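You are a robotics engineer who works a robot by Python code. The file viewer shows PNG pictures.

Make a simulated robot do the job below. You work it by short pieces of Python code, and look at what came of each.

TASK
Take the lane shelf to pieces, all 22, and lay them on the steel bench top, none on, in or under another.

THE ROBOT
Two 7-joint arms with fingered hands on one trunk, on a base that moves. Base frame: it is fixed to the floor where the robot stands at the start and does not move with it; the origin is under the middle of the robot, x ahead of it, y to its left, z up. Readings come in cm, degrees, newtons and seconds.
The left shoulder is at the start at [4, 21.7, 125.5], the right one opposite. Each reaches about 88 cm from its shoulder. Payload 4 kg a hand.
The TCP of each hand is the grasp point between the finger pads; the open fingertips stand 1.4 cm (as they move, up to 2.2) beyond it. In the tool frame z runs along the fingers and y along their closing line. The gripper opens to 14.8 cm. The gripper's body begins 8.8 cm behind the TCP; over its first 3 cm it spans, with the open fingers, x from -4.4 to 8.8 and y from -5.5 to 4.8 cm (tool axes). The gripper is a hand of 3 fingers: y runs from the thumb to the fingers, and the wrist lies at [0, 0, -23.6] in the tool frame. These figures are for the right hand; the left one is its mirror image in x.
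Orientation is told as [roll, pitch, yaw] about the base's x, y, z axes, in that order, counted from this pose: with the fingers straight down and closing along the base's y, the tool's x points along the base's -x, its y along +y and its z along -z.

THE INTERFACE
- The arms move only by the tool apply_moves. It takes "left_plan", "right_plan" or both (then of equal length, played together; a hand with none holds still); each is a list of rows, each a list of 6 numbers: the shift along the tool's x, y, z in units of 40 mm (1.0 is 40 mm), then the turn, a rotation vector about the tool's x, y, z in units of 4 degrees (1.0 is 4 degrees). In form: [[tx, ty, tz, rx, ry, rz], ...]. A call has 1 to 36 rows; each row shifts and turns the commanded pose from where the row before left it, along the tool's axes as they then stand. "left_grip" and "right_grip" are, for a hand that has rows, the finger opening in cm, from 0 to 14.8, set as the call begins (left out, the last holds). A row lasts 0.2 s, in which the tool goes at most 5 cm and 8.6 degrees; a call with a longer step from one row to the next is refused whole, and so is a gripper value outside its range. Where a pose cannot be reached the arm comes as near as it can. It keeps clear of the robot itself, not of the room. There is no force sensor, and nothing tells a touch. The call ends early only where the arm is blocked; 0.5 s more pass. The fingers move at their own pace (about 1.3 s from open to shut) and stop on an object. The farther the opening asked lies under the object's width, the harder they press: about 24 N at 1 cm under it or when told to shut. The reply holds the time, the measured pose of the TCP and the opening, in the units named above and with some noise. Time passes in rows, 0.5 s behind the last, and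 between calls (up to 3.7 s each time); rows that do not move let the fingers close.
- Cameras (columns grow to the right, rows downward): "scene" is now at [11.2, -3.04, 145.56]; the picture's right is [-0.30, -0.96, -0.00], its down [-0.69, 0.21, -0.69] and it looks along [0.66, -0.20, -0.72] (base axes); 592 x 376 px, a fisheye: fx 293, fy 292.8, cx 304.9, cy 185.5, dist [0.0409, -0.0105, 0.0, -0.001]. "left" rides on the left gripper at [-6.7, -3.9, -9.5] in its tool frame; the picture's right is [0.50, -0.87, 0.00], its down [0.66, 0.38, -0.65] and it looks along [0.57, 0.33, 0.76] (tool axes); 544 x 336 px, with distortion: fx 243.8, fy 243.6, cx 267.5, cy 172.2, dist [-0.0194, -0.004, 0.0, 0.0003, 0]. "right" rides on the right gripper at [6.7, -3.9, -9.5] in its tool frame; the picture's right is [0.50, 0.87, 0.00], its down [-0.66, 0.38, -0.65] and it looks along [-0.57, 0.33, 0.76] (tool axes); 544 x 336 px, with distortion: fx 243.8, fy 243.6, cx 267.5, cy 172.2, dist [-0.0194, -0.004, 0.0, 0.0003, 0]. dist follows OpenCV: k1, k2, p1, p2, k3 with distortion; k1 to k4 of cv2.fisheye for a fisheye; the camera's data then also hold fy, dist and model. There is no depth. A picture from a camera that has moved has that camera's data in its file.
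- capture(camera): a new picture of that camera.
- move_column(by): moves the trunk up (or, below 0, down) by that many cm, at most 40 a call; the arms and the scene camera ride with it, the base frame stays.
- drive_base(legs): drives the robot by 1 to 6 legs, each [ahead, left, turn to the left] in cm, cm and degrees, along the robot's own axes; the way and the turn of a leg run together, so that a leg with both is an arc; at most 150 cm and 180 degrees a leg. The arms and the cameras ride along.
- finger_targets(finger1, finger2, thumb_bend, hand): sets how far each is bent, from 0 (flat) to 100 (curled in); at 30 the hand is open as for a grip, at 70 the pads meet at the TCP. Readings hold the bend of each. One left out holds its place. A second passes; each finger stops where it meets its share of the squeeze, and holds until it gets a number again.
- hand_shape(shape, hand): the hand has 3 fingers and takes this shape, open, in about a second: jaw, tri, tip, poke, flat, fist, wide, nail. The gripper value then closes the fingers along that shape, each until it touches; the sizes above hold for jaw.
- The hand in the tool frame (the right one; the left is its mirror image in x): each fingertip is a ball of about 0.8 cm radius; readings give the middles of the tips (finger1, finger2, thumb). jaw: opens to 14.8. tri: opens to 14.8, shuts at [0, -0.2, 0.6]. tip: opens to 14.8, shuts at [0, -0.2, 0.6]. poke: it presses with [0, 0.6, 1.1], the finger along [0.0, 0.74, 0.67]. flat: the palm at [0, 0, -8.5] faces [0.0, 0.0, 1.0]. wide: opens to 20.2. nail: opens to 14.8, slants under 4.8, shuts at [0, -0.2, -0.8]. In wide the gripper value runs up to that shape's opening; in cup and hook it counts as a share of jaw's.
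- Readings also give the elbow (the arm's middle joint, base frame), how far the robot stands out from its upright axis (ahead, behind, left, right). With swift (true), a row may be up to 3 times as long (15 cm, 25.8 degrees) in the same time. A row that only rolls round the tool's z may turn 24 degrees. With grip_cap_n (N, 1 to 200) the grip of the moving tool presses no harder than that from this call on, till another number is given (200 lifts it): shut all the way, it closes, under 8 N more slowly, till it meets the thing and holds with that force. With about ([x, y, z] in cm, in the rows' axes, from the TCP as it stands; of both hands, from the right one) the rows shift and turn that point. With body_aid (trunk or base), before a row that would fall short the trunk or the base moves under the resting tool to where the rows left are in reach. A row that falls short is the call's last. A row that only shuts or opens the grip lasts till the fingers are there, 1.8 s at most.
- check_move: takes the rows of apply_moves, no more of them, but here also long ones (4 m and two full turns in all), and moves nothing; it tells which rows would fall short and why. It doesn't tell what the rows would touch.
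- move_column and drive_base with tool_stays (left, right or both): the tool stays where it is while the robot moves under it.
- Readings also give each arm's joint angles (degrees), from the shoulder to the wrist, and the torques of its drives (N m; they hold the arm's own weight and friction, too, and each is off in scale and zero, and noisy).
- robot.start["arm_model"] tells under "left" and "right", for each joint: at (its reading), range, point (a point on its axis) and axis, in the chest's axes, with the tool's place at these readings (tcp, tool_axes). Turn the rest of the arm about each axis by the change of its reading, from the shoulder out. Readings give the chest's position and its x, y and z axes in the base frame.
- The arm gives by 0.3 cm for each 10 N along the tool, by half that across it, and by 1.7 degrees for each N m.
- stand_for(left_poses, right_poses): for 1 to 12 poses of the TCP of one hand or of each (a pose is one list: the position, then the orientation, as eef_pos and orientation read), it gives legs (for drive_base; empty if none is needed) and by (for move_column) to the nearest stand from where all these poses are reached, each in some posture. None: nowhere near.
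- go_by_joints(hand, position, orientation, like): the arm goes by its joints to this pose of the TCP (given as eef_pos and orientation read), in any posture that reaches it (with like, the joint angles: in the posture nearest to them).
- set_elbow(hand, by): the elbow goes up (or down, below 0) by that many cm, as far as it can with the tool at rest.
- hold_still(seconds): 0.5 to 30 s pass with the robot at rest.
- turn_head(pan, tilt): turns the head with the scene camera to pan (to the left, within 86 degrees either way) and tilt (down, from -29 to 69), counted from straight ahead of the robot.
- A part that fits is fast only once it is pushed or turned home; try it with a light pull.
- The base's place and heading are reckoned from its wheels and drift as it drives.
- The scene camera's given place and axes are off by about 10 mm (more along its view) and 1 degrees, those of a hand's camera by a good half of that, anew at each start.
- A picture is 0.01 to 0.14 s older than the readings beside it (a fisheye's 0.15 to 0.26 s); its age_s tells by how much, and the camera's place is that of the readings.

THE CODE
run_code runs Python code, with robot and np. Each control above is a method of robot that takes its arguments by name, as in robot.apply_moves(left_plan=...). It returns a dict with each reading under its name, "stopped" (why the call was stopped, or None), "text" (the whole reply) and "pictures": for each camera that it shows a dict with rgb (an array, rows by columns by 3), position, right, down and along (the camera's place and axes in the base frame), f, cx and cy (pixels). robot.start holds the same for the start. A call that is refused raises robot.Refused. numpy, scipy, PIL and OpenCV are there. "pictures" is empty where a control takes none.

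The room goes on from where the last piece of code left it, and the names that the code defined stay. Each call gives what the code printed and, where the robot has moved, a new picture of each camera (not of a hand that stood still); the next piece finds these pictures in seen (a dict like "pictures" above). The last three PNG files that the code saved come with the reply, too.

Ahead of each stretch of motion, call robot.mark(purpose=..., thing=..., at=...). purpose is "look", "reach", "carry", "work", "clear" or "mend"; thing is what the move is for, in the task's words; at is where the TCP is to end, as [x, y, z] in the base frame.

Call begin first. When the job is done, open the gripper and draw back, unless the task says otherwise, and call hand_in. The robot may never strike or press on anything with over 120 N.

Request:
begin()

```text
The code runs in /workdir/runs/start0.
t: 0.0
left_eef_pos: [37.58, -7.51, 115.95]
left_orientation: [0.1, 0.1, 0.0]
left_opening: 14.8
left_shape: jaw
left_bend: [30.0, 30.0, 30.0]
left_fingertips: [[-7.1, 4.14, 0.56], [7.11, 4.15, 0.59], [0.0, -8.24, 0.57]]
left_joint angles: [109.0, 3.1, -85.1, 100.6, -107.1, 112.3, -28.0]
left_joint torques: [17.0, 2.03, 6.01, -1.96, 0.07, -0.06, 0.08]
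left_elbow: [38.47, 20.47, 137.78]
right_eef_pos: [29.53, -43.1, 116.12]
right_orientation: [0.2, -0.1, -0.1]
right_opening: 14.77
right_shape: jaw
right_bend: [30.0, 30.0, 30.0]
right_fingertips: [[7.14, 4.2, 0.59], [-7.14, 4.03, 0.64], [0.03, -8.23, 0.49]]
right_joint angles: [9.0, 103.7, 10.7, 125.0, -108.8, 121.0, 85.4]
right_joint torques: [5.95, 15.75, 4.55, -1.15, 0.1, 0.17, 0.06]
right_elbow: [5.5, -56.77, 135.0]
trunk travel left (down, up): [-42.5, 8.1]
robot x, y, heading: [0.06, 0.04, 0.2]
stands out: [47.1, 27.6, 27.7, 64.9]
chest position: [0.33, -0.19, 125.44]
chest axes: [[1.0, 0.0, -0.0034], [0.0, 1.0, 0.0023], [0.0034, -0.0023, 1.0]]
head pan, tilt: [-17.2, 45.8]
at 0 s; pictures: scene, right, left
```

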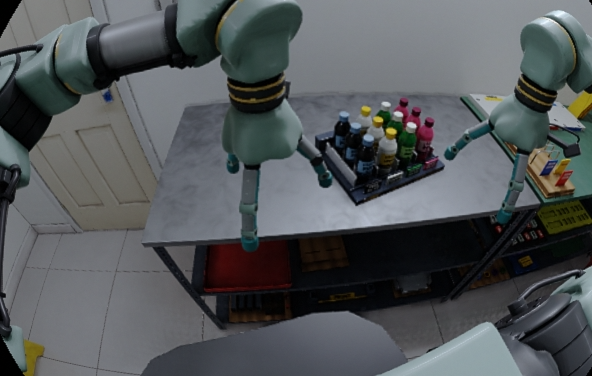

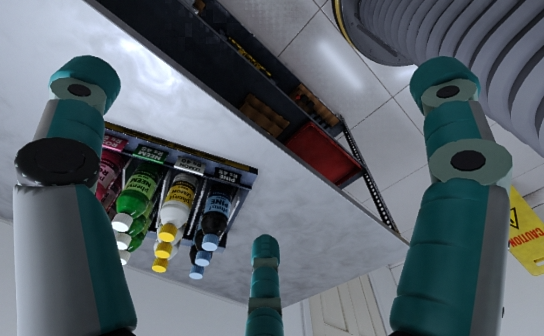

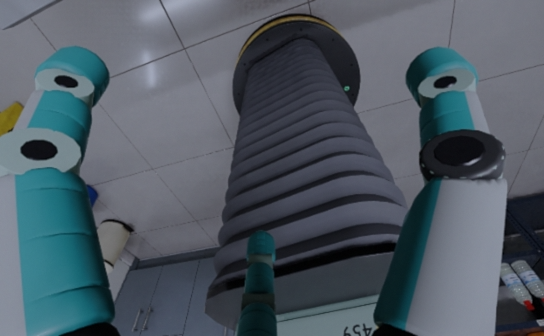

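```python
import cv2, json
from PIL import Image
print(robot.start.keys())
for k,v in robot.start.items():
    if k not in ('pictures','text'): print(k, v)
P=robot.start['pictures']
for k,p in P.items():
    print(k,{a:b for a,b in p.items() if a!='rgb'})
def crop(p,box,s,name):
    im=Image.fromarray(p['rgb'] if isinstance(p,dict) else p).crop(box)
    im=im.resize((int(im.width*s),int(im.height*s)),Image.LANCZOS); im.save(name)
crop(P['scene'],(290,80,470,220),6,'a.png')
crop(P['right'],(80,110,280,290),5,'b.png')
```

```text
dict_keys(['stopped', 'text', 't', 'left_eef_pos', 'left_orientation', 'left_opening', 'left_shape', 'left_bend', 'left_fingertips', 'left_joint angles', 'left_joint torques', 'left_elbow', 'right_eef_pos', 'right_orientation', 'right_opening', 'right_shape', 'right_bend', 'right_fingertips', 'right_joint angles', 'right_joint torques', 'right_elbow', 'trunk travel left (down, up)', 'robot x, y, heading', 'stands out', 'chest position', 'chest axes', 'head pan, tilt', 'pictures', 'arm_model'])
stopped None
t 0.0
left_eef_pos [37.58, -7.51, 115.95]
left_orientation [0.1, 0.1, 0.0]
left_opening 14.8
left_shape jaw
left_bend [30.0, 30.0, 30.0]
left_fingertips [[-7.1, 4.14, 0.56], [7.11, 4.15, 0.59], [0.0, -8.24, 0.57]]
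left_joint angles [109.0, 3.1, -85.1, 100.6, -107.1, 112.3, -28.0]
left_joint torques [17.0, 2.03, 6.01, -1.96, 0.07, -0.06, 0.08]
left_elbow [38.47, 20.47, 137.78]
right_eef_pos [29.53, -43.1, 116.12]
right_orientation [0.2, -0.1, -0.1]
right_opening 14.77
right_shape jaw
right_bend [30.0, 30.0, 30.0]
right_fingertips [[7.14, 4.2, 0.59], [-7.14, 4.03, 0.64], [0.03, -8.23, 0.49]]
right_joint angles [9.0, 103.7, 10.7, 125.0, -108.8, 121.0, 85.4]
right_joint torques [5.95, 15.75, 4.55, -1.15, 0.1, 0.17, 0.06]
right_elbow [5.5, -56.77, 135.0]
trunk travel left (down, up) [-42.5, 8.1]
robot x, y, heading [0.06, 0.04, 0.2]
stands out [47.1, 27.6, 27.7, 64.9]
chest position [0.33, -0.19, 125.44]
chest axes [[1.0, 0.0, -0.0034], [0.0, 1.0, 0.0023], [0.0034, -0.0023, 1.0]]
head pan, tilt [-17.2, 45.8]
arm_model {'left': {'at': [109.01, 3.08, -85.14, 100.6, -107.14, 112.35, -28.03], 'range': [[-66.0, 170.0], [-23.0, 147.0], [-147.0, 147.0], [2.0, 144.0], [-164.0, 164.0], [-164.0, 164.0], [-172.0, 172.0]], 'point': [[3.58, 14.93, 0.06], [3.58, 21.94, 0.04], [13.91, 22.54, 3.64], [38.09, 20.94, 12.33], [39.54, 11.77, 13.69], [36.68, -6.89, 14.41], [36.72, -6.91, 8.91]], 'axis': [[0.0, -1.0, 0.0023], [-0.3289, 0.0022, 0.9444], [-0.943, -0.0544, -0.3283], [0.332, -0.0867, -0.9393], [0.1512, 0.9878, -0.0378], [0.7614, 0.409, 0.503], [-0.0057, 0.0037, 1.0]], 'slides': [False, False, False, False, False, False, False], 'tcp': [36.82, -6.97, -9.16], 'tool_axes': [[-1.0, -0.0003, -0.0057], [-0.0002, 1.0, -0.0037], [0.0057, -0.0037, -1.0]]}, 'right': {'at': [9.02, 103.69, 10.7, 124.98, -108.82, 120.97, 85.38], 'range': [[-66.0, 170.0], [-23.0, 147.0], [-147.0, 147.0], [2.0, 144.0], [-164.0, 164.0], [-164.0, 164.0], [-172.0, 172.0]], 'point': [[3.57, -14.35, 0.13], [3.57, -21.37, 0.14], [3.16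, -32.01, 2.73], [5.02, -56.7, 9.77], [13.59, -53.74, 12.17], [28.57, -42.53, 14.8], [28.6, -42.54, 9.3]], 'axis': [[0.0, -1.0, 0.0023], [-0.9871, -0.0004, -0.1602], [-0.0379, -0.971, 0.2359], [-0.3362, 0.2347, 0.9121], [0.7928, 0.5933, 0.1396], [0.0738, 0.8623, -0.501], [0.006, -0.0014, -1.0]], 'slides': [False, False, False, False, False, False, False], 'tcp': [28.71, -42.57, -8.76], 'tool_axes': [[-1.0, 0.0013, -0.006], [0.0013, 1.0, -0.0014], [0.006, -0.0014, -1.0]]}}
scene {'position': array([ 11.2 ,  -3.04, 145.56]), 'right': array([-0.2961, -0.9551, -0.0012]), 'down': array([-0.6873,  0.214 , -0.6941]), 'along': array([ 0.6632, -0.2047, -0.7199]), 'f': 293.0, 'cx': 304.9, 'cy': 185.5, 'fy': 292.8, 'dist': array([ 0.0409, -0.0105,  0.    , -0.001 ]), 'model': 'fisheye', 'age_s': 0.226}
right {'position': array([ 22.72, -46.98, 125.65]), 'right': array([-0.5004,  0.8659,  0.0024]), 'down': array([0.6553, 0.3769, 0.6546]), 'along': array([ 0.5659,  0.329 , -0.756 ]), 'f': 243.8, 'cx': 267.5, 'cy': 172.2, 'fy': 243.6, 'dist': array([-0.0194, -0.004 ,  0.    ,  0.0003,  0.    ]), 'model': 'radial', 'age_s': 0.049}
left {'position': array([ 44.43, -11.37, 125.19]), 'right': array([-4.996e-01, -8.663e-01, -7.000e-04]), 'down': array([-0.6553,  0.3773,  0.6544]), 'along': array([-0.5666,  0.3273, -0.7561]), 'f': 243.8, 'cx': 267.5, 'cy': 172.2, 'fy': 243.6, 'dist': array([-0.0194, -0.004 ,  0.    ,  0.0003,  0.    ]), 'model': 'radial', 'age_s': 0.047}
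at 0 s; pictures: a.png, b.png
```

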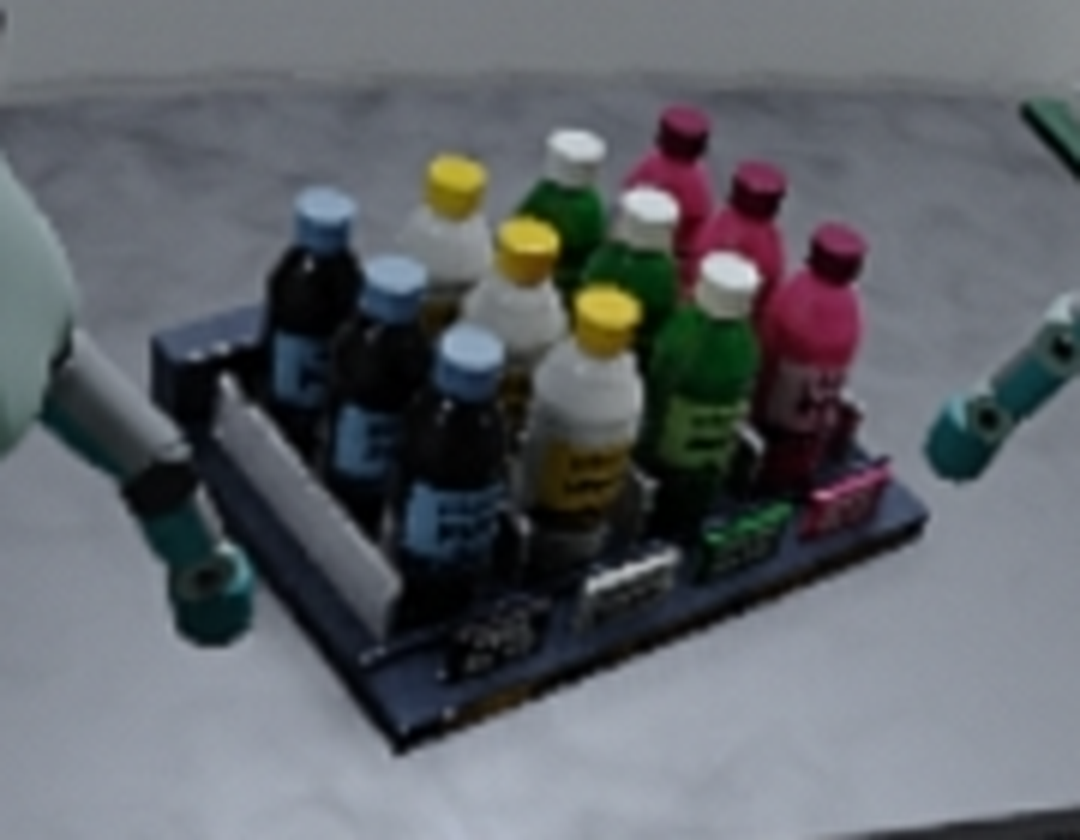

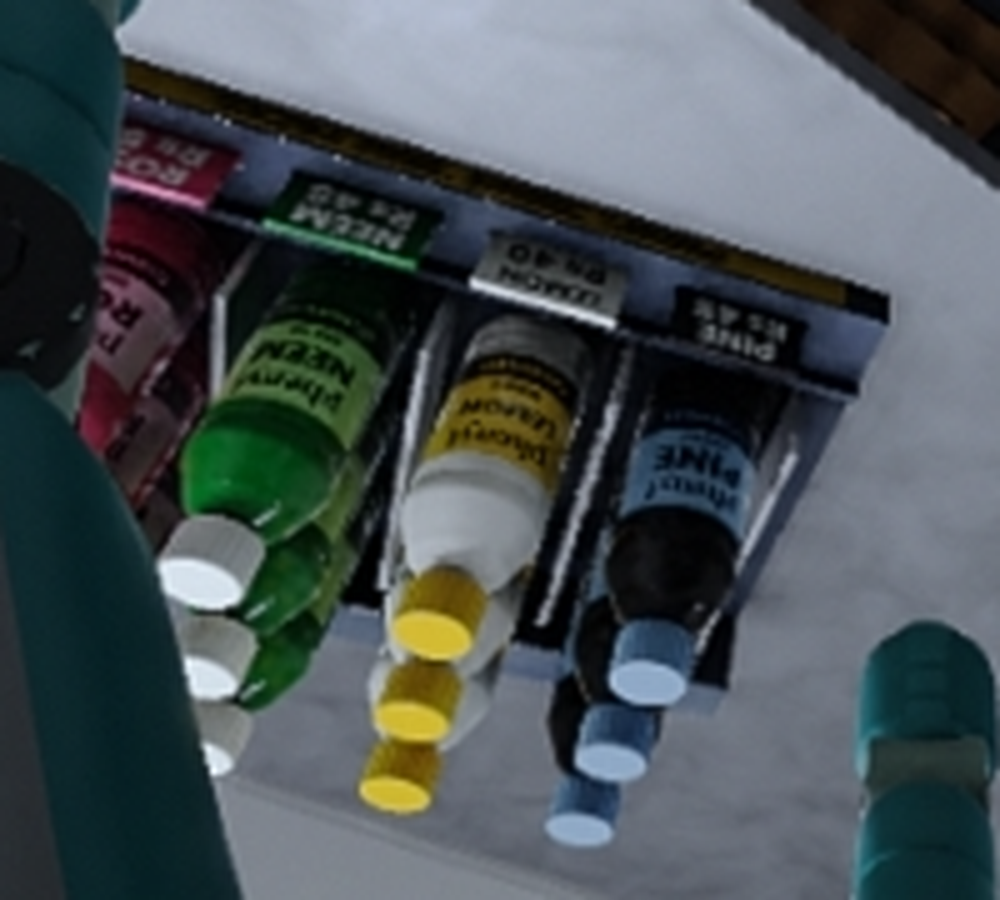

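```python
from scipy.spatial.transform import Rotation as Rot
np.set_printoptions(precision=2,suppress=True,linewidth=150)
def Kof(p): return np.array([[p['f'],0,p['cx']],[0,p.get('fy',p['f']),p['cy']],[0,0,1.]])
def Rof(p): return np.array([p['right'],p['down'],p['along']],float)  # base->cam
def ray(p,uv):
    uv=np.array(uv,float).reshape(-1,1,2)
    if p.get('model')=='fisheye': n=cv2.fisheye.undistortPoints(uv,Kof(p),np.array(p['dist'],float))
    else: n=cv2.undistortPoints(uv,Kof(p),np.array(p['dist'],float))
    n=n.reshape(-1,2); d=np.c_[n,np.ones(len(n))]@Rof(p)
    d/=np.linalg.norm(d,axis=1)[:,None]
    return d[0] if len(d)==1 else d
def proj(p,X):
    X=np.array(X,float).reshape(-1,3); c=(X-p['position'])@Rof(p).T
    if p.get('model')=='fisheye':
        r=np.hypot(c[:,0],c[:,1]); th=np.arctan2(r,c[:,2]); k=p['dist']
        td=th*(1+k[0]*th**2+k[1]*th**4+k[2]*th**6+k[3]*th**8)
        n=c[:,:2]*(td/np.maximum(r,1e-9))[:,None]
    else:
        n=c[:,:2]/c[:,2:]; r2=(n**2).sum(1); k=p['dist']
        x,y=n.T; rad=1+k[0]*r2+k[1]*r2**2+k[4]*r2**3
        n=np.c_[x*rad+2*k[2]*x*y+k[3]*(r2+2*x*x), y*rad+k[2]*(r2+2*y*y)+2*k[3]*x*y]
    uv=n*[p['f'],p.get('fy',p['f'])]+[p['cx'],p['cy']]
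    return uv[0] if len(uv)==1 else uv
def onz(p,uv,z):
    d=ray(p,uv); return p['position']+d*((z-p['position'][2])/d[...,2])[...,None]
def tri(obs):
    A=np.zeros((3,3));b=np.zeros(3);L=[]
    for p,uv in obs:
        d=ray(p,uv);M=np.eye(3)-np.outer(d,d);A+=M;b+=M@p['position'];L.append((M,p['position']))
    X=np.linalg.solve(A,b); return X,[round(float(np.linalg.norm(M@(X-o))),2) for M,o in L]
def c2(box,s,uv): return (box[0]+(uv[0])/s-0.5, box[1]+(uv[1])/s-0.5)
S0=P['scene'];R0=P['right']
sa=lambda u,v:c2((290,80),6,(u,v)); rb=lambda u,v:c2((80,110),5,(u,v))
pairs={'b1':((470,345),(648,682)),'b2':((394,273),(611,760)),'b3':((325,204),(580,828)),
'y1':((608,304),(432,637)),'y2':((528,236),(413,720)),'y3':((456,173),(395,794)),
'g1':((729,271),(202,585)),'g2':((649,204),(205,678)),
'cornerTopFL':((398,735),(888,322)),'cornerBotFL':((399,755),(889,294)),'backtopL':((152,335),(715,715))}
for k,(a,b) in pairs.items():
    print(k,*tri([(S0,sa(*a)),(R0,rb(*b))]))
print('bench corner',*tri([(S0,(142,243)),(R0,(410,246))]))
crop(S0,(0,0,592,376),2.5,'a.png')
crop(R0,(0,0,544,336),2.5,'b.png')
```

```text
b1 [ 63.75 -36.28 100.48] [0.6, 0.6]
b2 [ 69.95 -35.48 100.38] [0.51, 0.51]
b3 [ 76.16 -34.68 100.45] [0.52, 0.52]
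y1 [ 65.21 -44.13 100.27] [0.57, 0.57]
y2 [ 71.47 -43.3  100.14] [0.53, 0.53]
y3 [ 77.65 -42.49 100.2 ] [0.46, 0.46]
g1 [ 66.84 -52.07  99.81] [0.51, 0.51]
g2 [ 72.88 -51.07  99.97] [0.53, 0.53]
cornerTopFL [ 55.23 -31.15  85.72] [0.83, 0.83]
cornerBotFL [ 54.98 -31.33  84.35] [0.96, 0.96]
backtopL [ 80.78 -27.78  90.62] [0.69, 0.69]
bench corner [60.52 28.23 82.48] [0.85, 0.85]
at 0 s; pictures: a.png, b.png
```

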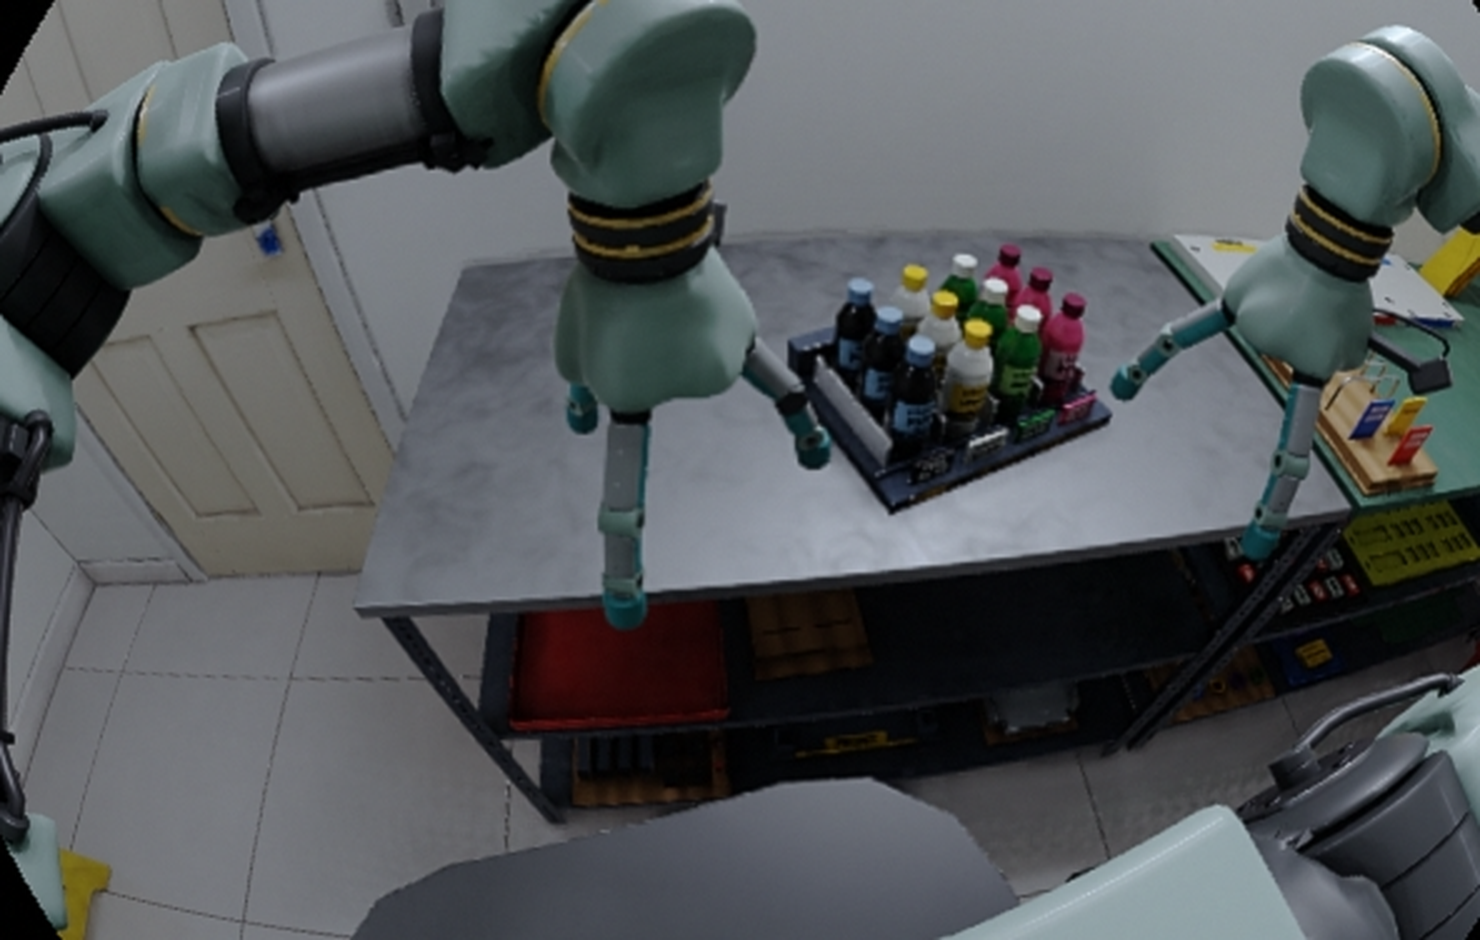

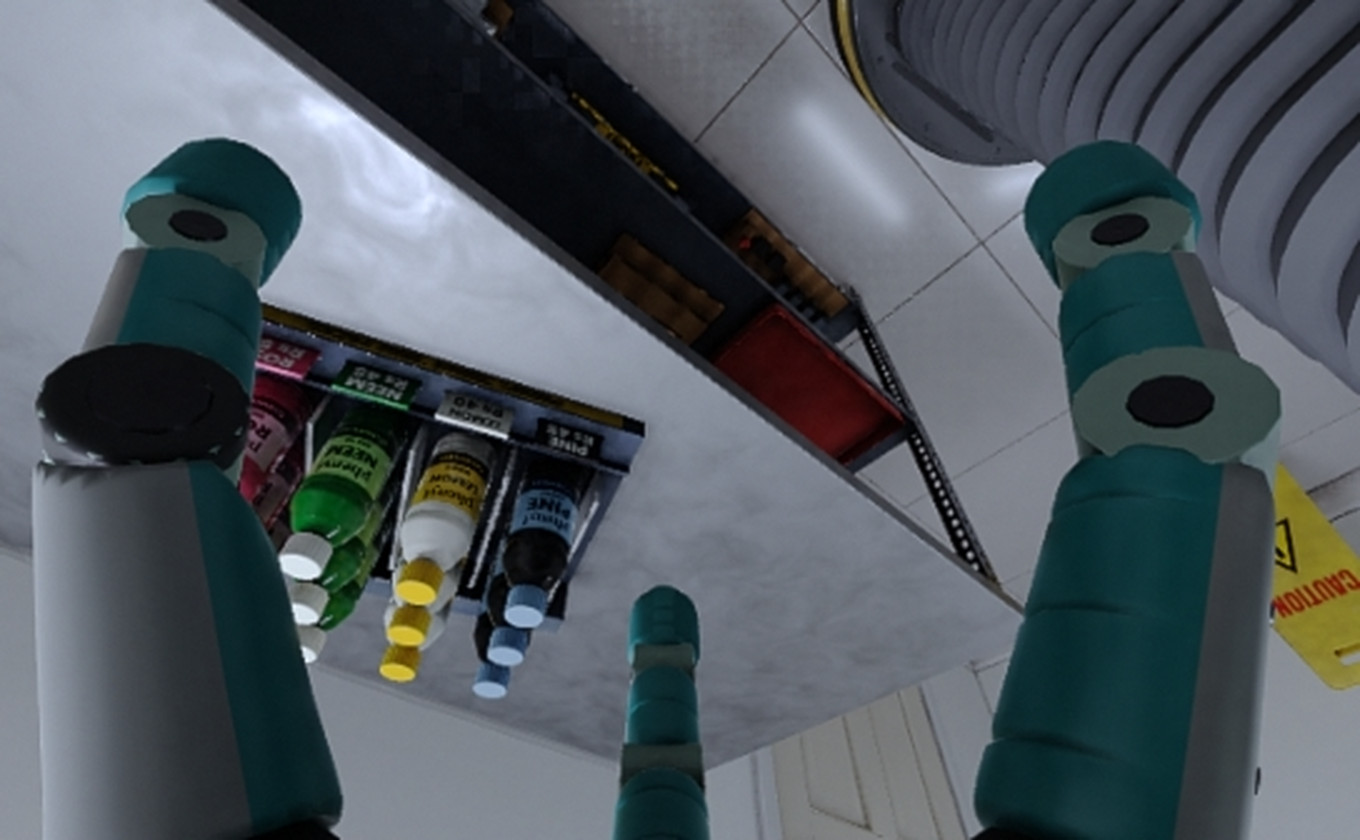

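```python
def topview(p,z,x0,x1,y0,y1,s,name=None,grid=10,rgb=None):
    xs=np.arange(x1,x0,-1/s); ys=np.arange(y1,y0,-1/s)
    X,Y=np.meshgrid(xs,ys,indexing='ij')
    W=np.c_[X.ravel(),Y.ravel(),np.full(X.size,z)]
    uv=proj(p,W).astype(np.float32).reshape(*X.shape,2)
    bad=((W-p['position'])@p['along']<1).reshape(X.shape); uv[bad]=-100
    im=cv2.remap(p['rgb'] if rgb is None else rgb,uv[...,0],uv[...,1],cv2.INTER_CUBIC).copy()
    if grid:
        ov=im.copy()
        for x in np.arange(np.ceil(x0/grid)*grid,x1,grid):
            r=int(round((x1-x)*s)); cv2.line(ov,(0,r),(im.shape[1],r),(255,255,0),1); cv2.putText(im,'%g'%x,(2,r-2),0,0.45,(255,60,60),1); cv2.putText(ov,'%g'%x,(2,r-2),0,0.45,(255,60,60),1)
        for y in np.arange(np.ceil(y0/grid)*grid,y1,grid):
            c=int(round((y1-y)*s)); cv2.line(ov,(c,0),(c,im.shape[0]),(255,255,0),1); cv2.putText(im,'%g'%y,(c+2,12),0,0.45,(255,60,60),1); cv2.putText(ov,'%g'%y,(c+2,12),0,0.45,(255,60,60),1)
        im=cv2.addWeighted(im,0.7,ov,0.3,0)
    if name: Image.fromarray(im).save(name)
    return im
topview(S0,83.5,10,140,-130,50,7,'a.png')
for uv in [(142,242),(185,106),(460,96),(541,204),(300,233)]: print(uv,onz(S0,uv,83.5))
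topview(R0,83.5,10,140,-130,50,7,'b.png');
```

```text
(142, 242) [61.13 27.97 83.5 ]
(185, 106) [130.77  15.45  83.5 ]
(460, 96) [ 104.42 -112.34   83.5 ]
(541, 204) [ 36.   -95.12  83.5 ]
(300, 233) [ 52.59 -14.48  83.5 ]
at 0 s; pictures: a.png, b.png
```

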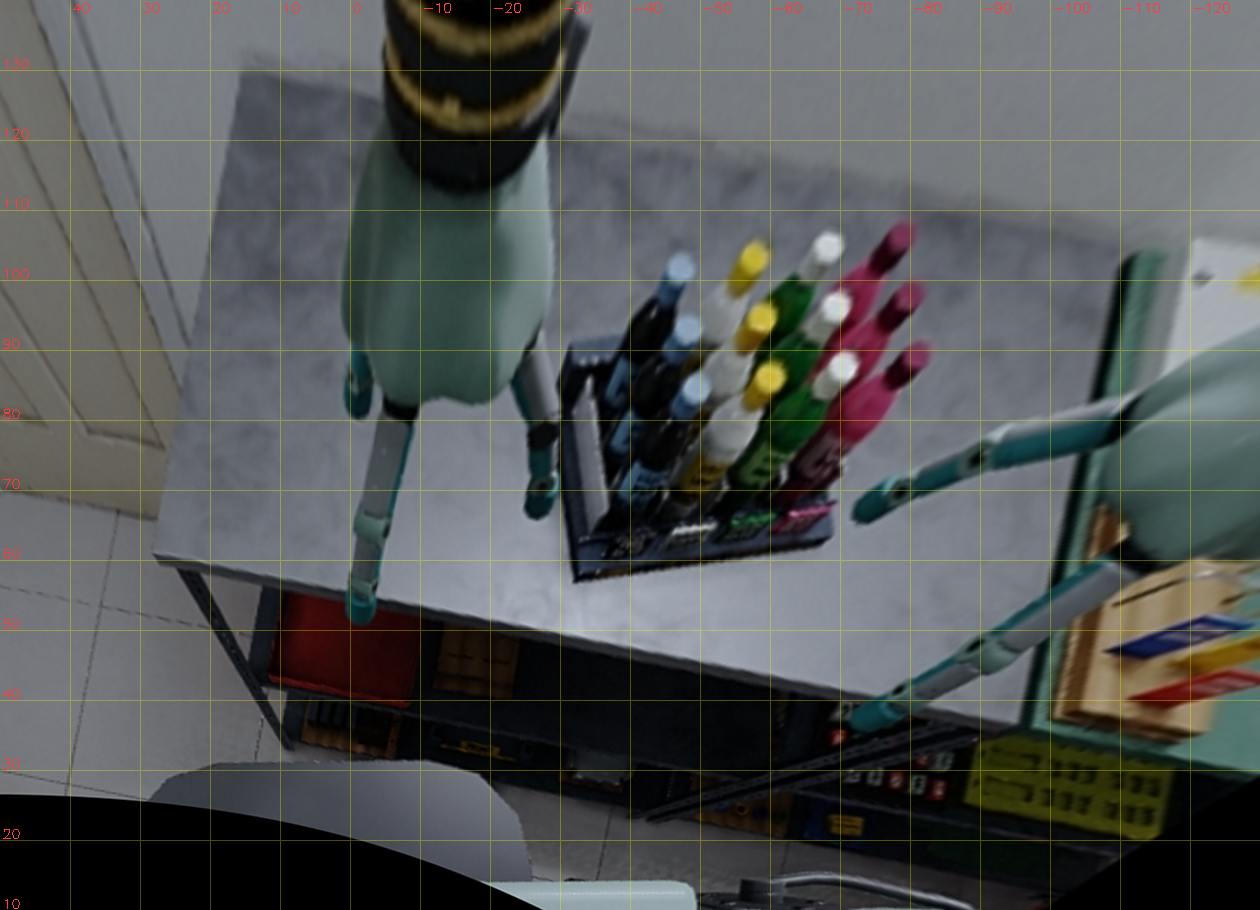

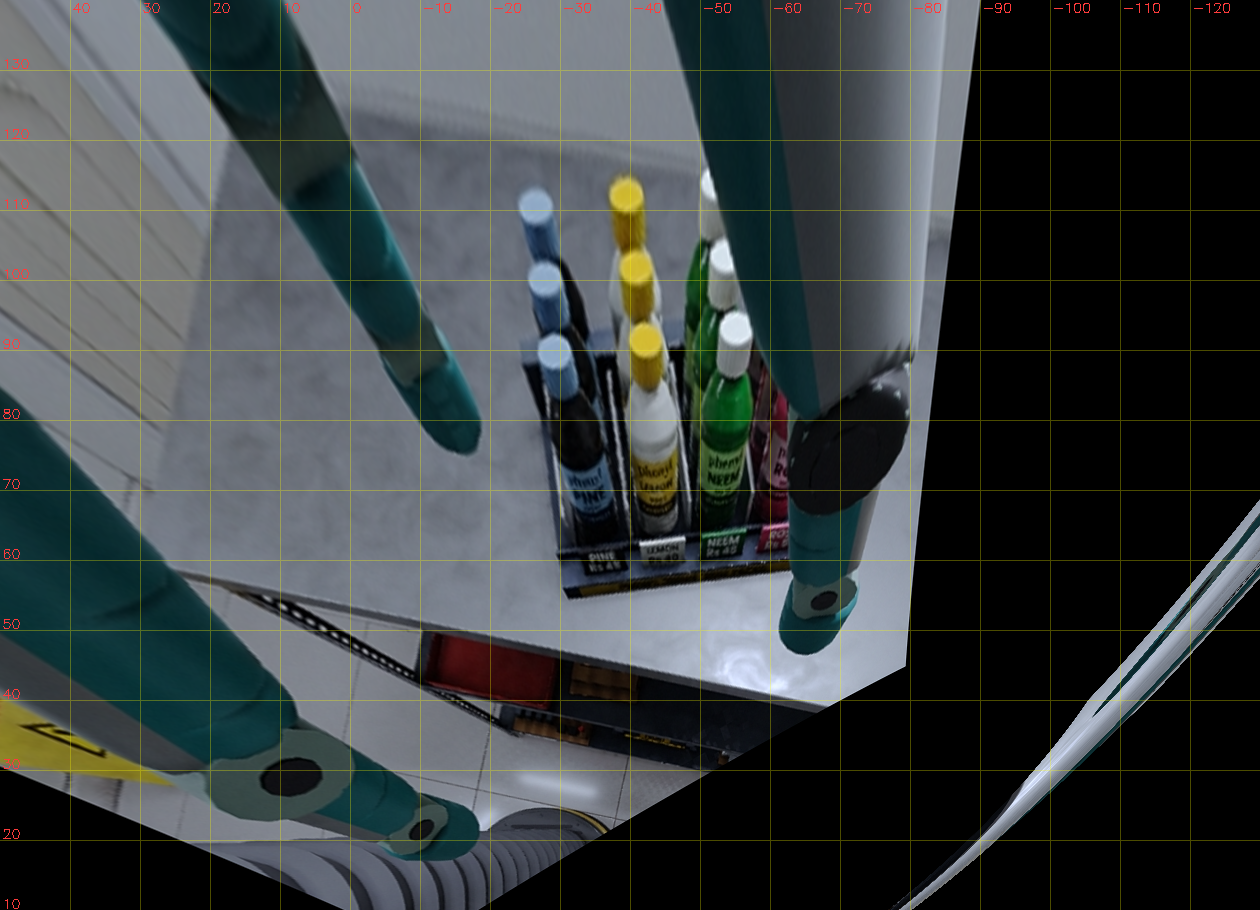

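```python
print('foot',onz(S0,(222.5,328),0),onz(R0,(340,115),0), tri([(S0,(222.5,328)),(R0,(340,115))]))
print('foot R',onz(S0,(453,300),0),onz(S0,(443,301),0))
print('red tray corner',tri([(S0,(291,287)),(R0,(311.5,121.5))]),tri([(S0,(204,290)),(R0,(363,170))]))
AM=robot.start['arm_model']
def fk(h,q,all=False):
    m=AM[h];T=np.eye(4);pts=[]
    for i in range(7):
        a=np.array(m['axis'][i]);a=a/np.linalg.norm(a);p=np.array(m['point'][i])
        pts.append(T[:3,:3]@p+T[:3,3])
        R=Rot.from_rotvec(a*np.radians(q[i]-m['at'][i])).as_matrix()
        A=np.eye(4);A[:3,:3]=R;A[:3,3]=p-R@p;T=T@A
    pos=T[:3,:3]@np.array(m['tcp'])+T[:3,3]; Rm=T[:3,:3]@np.array(m['tool_axes']).T
    return (pos,Rm,np.array(pts)) if all else (pos,Rm)
RT0=np.diag([-1.,1,-1])
def rpy2R(o): return Rot.from_euler('xyz',o,degrees=True).as_matrix()@RT0
def R2rpy(R): return Rot.from_matrix(R@RT0.T).as_euler('xyz',degrees=True)
for h in ('left','right'):
    Rm=rpy2R(robot.start[h+'_orientation']);p=P[h]
    print(h,Rm.T@(p['position']-robot.start[h+'_eef_pos']),Rm.T@p['right'],Rm.T@p['along'])
    best=0
    for q4 in range(2,60,4):
        q=list(AM[h]['at']);q[3]=q4;_,_,pts=fk(h,q,True);print(q4,round(np.linalg.norm(pts[5]-pts[1]),1),end='; ')
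    print()
print(robot.stand_for(left_poses=[[76,-35,99.5,0,0,0],[64,-36,99.5,0,0,0],[70,0,98,0,0,0]],right_poses=[[81,-58,99.5,0,0,0],[78,-42.5,99.5,0,0,0],[55,-85,98,0,0,0]]))
```

```text
foot [62.58 24.54  0.  ] [58.98 21.88  0.  ] (array([62.14, 24.92, -4.31]), [1.88, 1.88])
foot R [ 37.47 -96.28   0.  ] [ 39.45 -90.34   0.  ]
red tray corner (array([ 53.36, -11.24,  48.  ]), [1.07, 1.07]) (array([59.52, 19.32, 50.24]), [0.71, 0.71])
left [-6.83 -3.84 -9.26] [ 0.5  -0.87  0.  ] [0.57 0.33 0.76]
2 64.4; 6 64.5; 10 64.6; 14 64.6; 18 64.5; 22 64.3; 26 64.0; 30 63.7; 34 63.3; 38 62.8; 42 62.3; 46 61.6; 50 60.9; 54 60.2; 58 59.3; 
right [ 6.79 -3.86 -9.56] [ 0.5   0.87 -0.  ] [-0.56  0.33  0.76]
2 64.4; 6 64.5; 10 64.6; 14 64.6; 18 64.5; 22 64.3; 26 64.0; 30 63.7; 34 63.3; 38 62.8; 42 62.3; 46 61.6; 50 60.9; 54 60.2; 58 59.3; 
{'stopped': None, 'text': 'legs: None\nby: None', 'legs': None, 'by': None, 'pictures': {}}
at 0 s; pictures: scene
```

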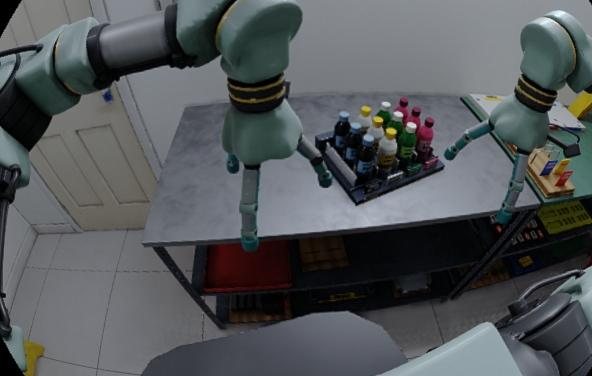

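```python
def sf(l=None,r=None):
    kw={}
    if l: kw['left_poses']=l
    if r: kw['right_poses']=r
    o=robot.stand_for(**kw); print(o['text'].replace('\n',' '))
sf(r=[[81,-58,99.5,0,0,0]])
sf(r=[[81,-58,99.5,0,0,0],[78,-42.5,99.5,0,0,0],[55,-85,98,0,0,0]])
sf(l=[[76,-35,99.5,0,0,0]])
sf(l=[[76,-35,99.5,0,0,0],[70,0,98,0,0,0]])
sf(l=[[70,-35,99.5,0,0,0]],r=[[75,-58,99.5,0,0,0]])
sf(r=[[67,-52,99.5,0,0,0]])
```

```text
legs: [[15.0, -37.5, 0.0], [0.0, 0.0, 30.0]] by: 0.0
legs: [[15.0, -30.0, 0.0], [0.0, 0.0, 30.0]] by: 0.0
legs: [[15.0, -30.0, 0.0], [0.0, 0.0, -30.0]] by: 0.0
legs: [[15.0, -30.0, 0.0], [0.0, 0.0, -30.0]] by: 0.0
legs: [[15.0, -37.5, 0.0]] by: 0.0
legs: [[15.0, -15.0, 0.0]] by: 0.0
at 0 s; pictures: scene
```

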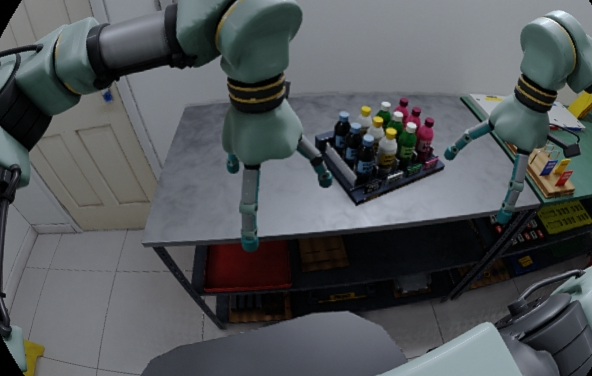

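```python
def brief(r,keys=('t','left_eef_pos','left_orientation','left_opening','right_eef_pos','right_orientation','right_opening','robot x, y, heading','stopped')):
    print(' | '.join('%s %s'%(k,r.get(k)) for k in keys))
th=np.radians(18); D=np.array([14,-36.])
M=np.array([[np.sin(th),-(1-np.cos(th))],[1-np.cos(th),np.sin(th)]])/th
al=np.linalg.solve(M,D); print(al)
robot.mark(purpose='reach',thing='lane shelf',at=[55.4,-67.9,116])
r=robot.drive_base(legs=[[float(al[0]),float(al[1]),18]]); print(r['text']); last=r
```

```text
[  8.23 -37.9 ]
t: 3.2
left_eef_pos: [52.25, -30.22, 115.92]
left_orientation: [0.2, 0.1, 19.0]
left_opening: 14.8
left_shape: jaw
left_bend: [30.0, 30.0, 30.0]
left_fingertips: [[-7.1, 4.14, 0.56], [7.11, 4.15, 0.59], [0.0, -8.24, 0.57]]
left_joint angles: [109.0, 3.0, -85.2, 100.5, -107.1, 112.4, -28.1]
left_joint torques: [17.73, 2.76, 6.4, -2.19, 0.01, -0.1, 0.04]
left_elbow: [43.61, -3.14, 137.57]
right_eef_pos: [56.36, -66.52, 116.17]
right_orientation: [0.4, 0.1, 19.0]
right_opening: 14.77
right_shape: jaw
right_bend: [30.0, 30.0, 30.0]
right_fingertips: [[7.14, 4.2, 0.59], [-7.14, 4.03, 0.64], [0.03, -8.23, 0.49]]
right_joint angles: [9.0, 103.7, 10.7, 124.8, -108.7, 120.9, 85.3]
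right_joint torques: [5.73, 16.45, 4.84, -0.73, 0.16, 0.12, 0.09]
right_elbow: [38.34, -87.49, 135.19]
trunk travel left (down, up): [-42.5, 8.1]
robot x, y, heading: [13.91, -35.17, 19.1]
stands out: [47.1, 27.6, 27.6, 65.0]
chest position: [14.7, -35.61, 125.47]
chest axes: [[0.9446, 0.3282, -0.0035], [-0.3282, 0.9446, 0.0033], [0.0044, -0.0019, 1.0]]
head pan, tilt: [-17.2, 45.8]
at 3 s; pictures: scene, right, left
```

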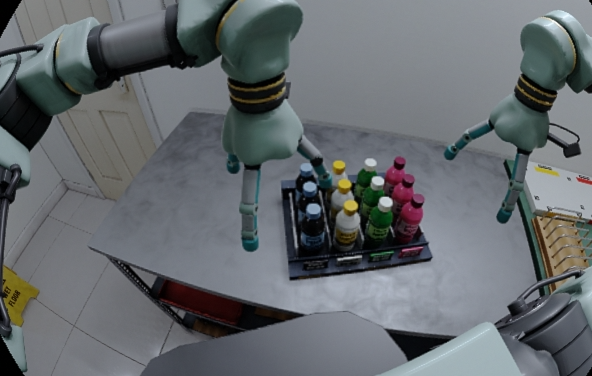

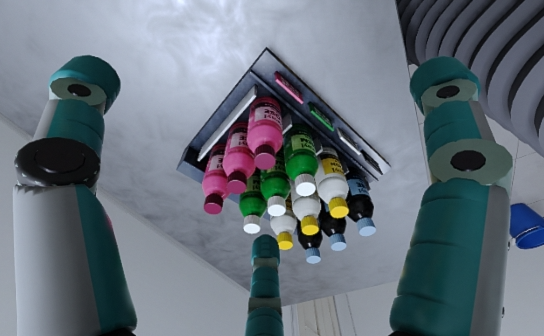

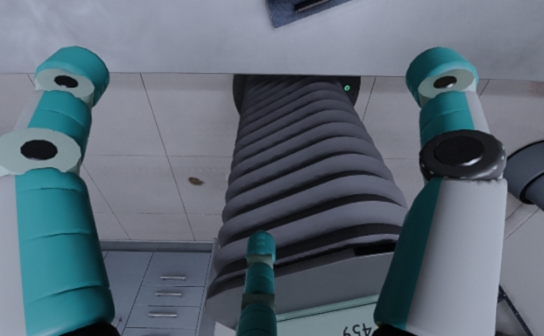

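```python
def grab(cam,n=6):
    ps=[robot.capture(camera=cam) for i in range(n)]
    pp=[x['pictures'][cam] for x in ps]
    p=dict(pp[-1]); p['rgb']=np.mean([x['rgb'].astype(float) for x in pp],0).round().astype(np.uint8)
    for k in ('position','right','down','along'):
        p[k]=np.mean([x[k] for x in pp],0)
    p['cam']=cam
    return p
o=robot.capture(camera='right'); print(o.keys(), o['text'][:300])
S1=grab('scene');R1=grab('right');L1=grab('left')
def gam(rgb,g=0.6): return (255*(rgb/255.)**g).astype(np.uint8)
crop(gam(S1['rgb']),(270,145,445,290),7,'a.png')
crop(gam(R1['rgb']),(170,40,400,275),5,'b.png')
crop(gam(L1['rgb']),(250,0,370,40),8,'c.png')
```

```text
dict_keys(['stopped', 'text', 'taken', 'pictures']) taken
at 3 s; pictures: a.png, b.png, c.png
```

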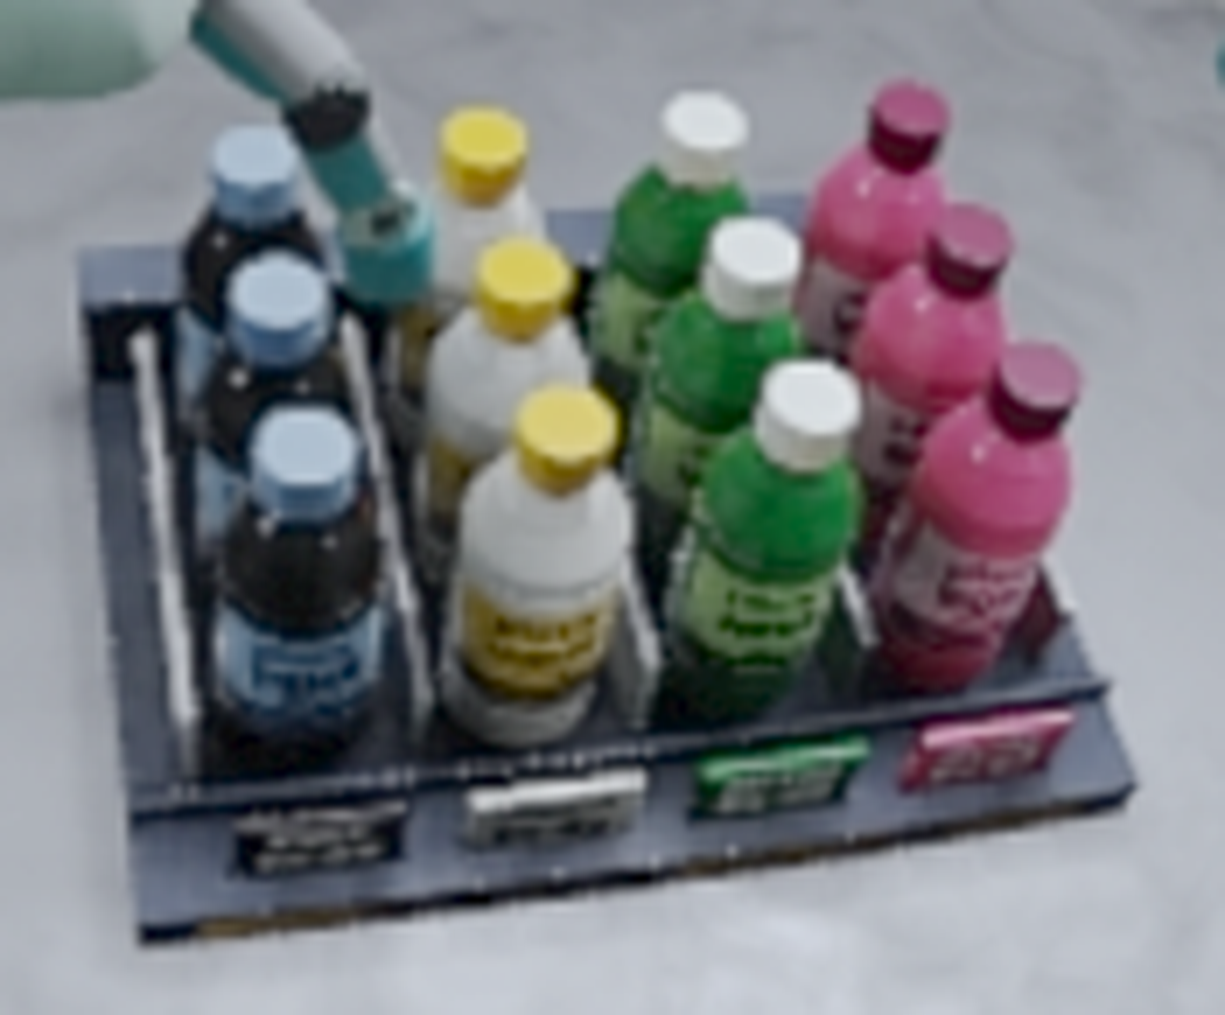

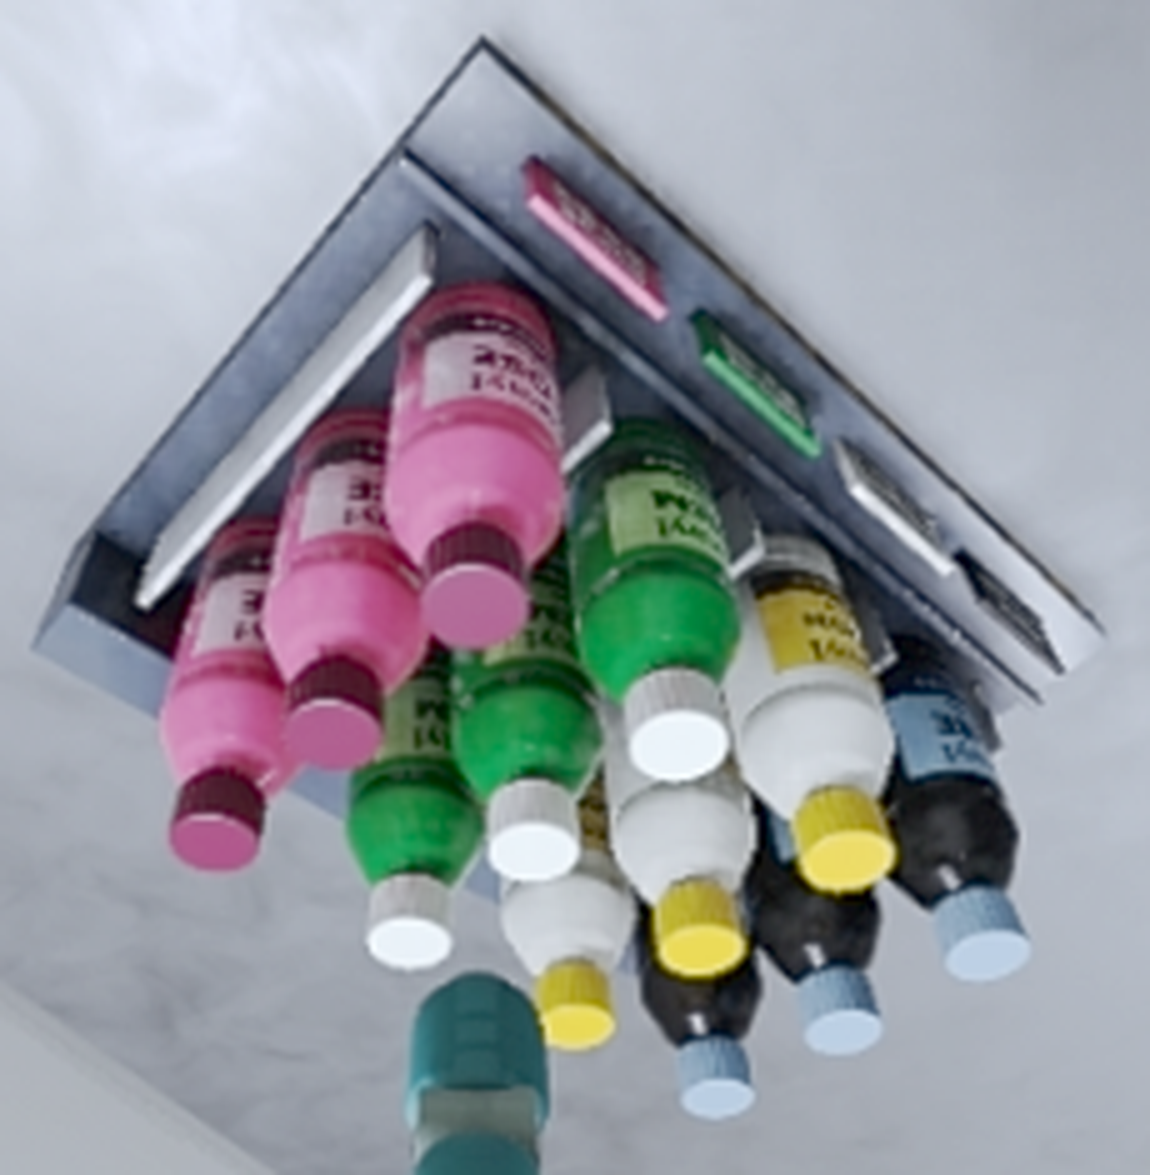

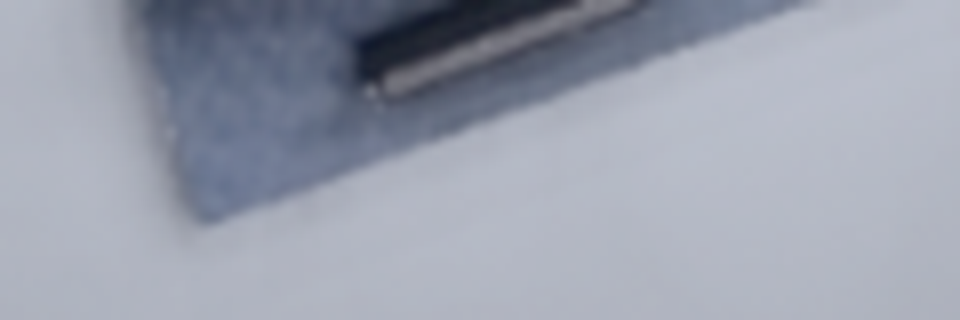

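```python
def pose(r,h): return np.array(r[h+'_eef_pos'],float),rpy2R(r[h+'_orientation'])
def tipsW(r,h):
    p,R=pose(r,h); return p+np.array(r[h+'_fingertips'])@R.T
def show(p,box,s,name,pts=None,circ=None,segs=None,g=0.7,labels=None):
    im=Image.fromarray(gam(p['rgb'],g)).crop(box); im=np.array(im.resize((int(im.width*s),int(im.height*s)),Image.LANCZOS))
    f=lambda uv:tuple(int(round(x)) for x in np.clip((np.array(uv)+0.5-box[:2])*s,-1e4,1e4))
    if pts is not None:
        for i,X in enumerate(np.array(pts).reshape(-1,3)):
            c=f(proj(p,X)); cv2.drawMarker(im,c,(255,0,0),cv2.MARKER_CROSS,9,1)
            if labels: cv2.putText(im,str(labels[i]),(c[0]+4,c[1]-4),0,0.45,(255,0,0),1)
            if circ:
                d=X-p['position'];d/=np.linalg.norm(d);a=np.cross(d,[0.3,0.2,1]);a/=np.linalg.norm(a);b=np.cross(d,a)
                t=np.linspace(0,2*np.pi,40); cv2.polylines(im,[np.array([f(u) for u in proj(p,X+circ*(np.outer(np.cos(t),a)+np.outer(np.sin(t),b)))])],True,(255,255,0),1)
    if segs is not None:
        for A,B in segs:
            t=np.linspace(0,1,12)[:,None]; W=np.array(A)*(1-t)+np.array(B)*t
            if ((W-p['position'])@p['along']).min()<1: continue
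            cv2.polylines(im,[np.array([f(u) for u in proj(p,W)])],False,(255,40,0),1,cv2.LINE_AA)
    if name: Image.fromarray(im).save(name)
    return im
show(R1,(0,0,544,336),2.6,'a.png',tipsW(last,'right'),0.8)
show(L1,(0,0,544,336),2.6,'b.png',tipsW(last,'left'),0.8)
show(S1,(200,120,540,270),4.5,'c.png',np.r_[tipsW(last,'left'),tipsW(last,'right')],0.8);
```

```text
at 3 s; pictures: a.png, b.png, c.png
```

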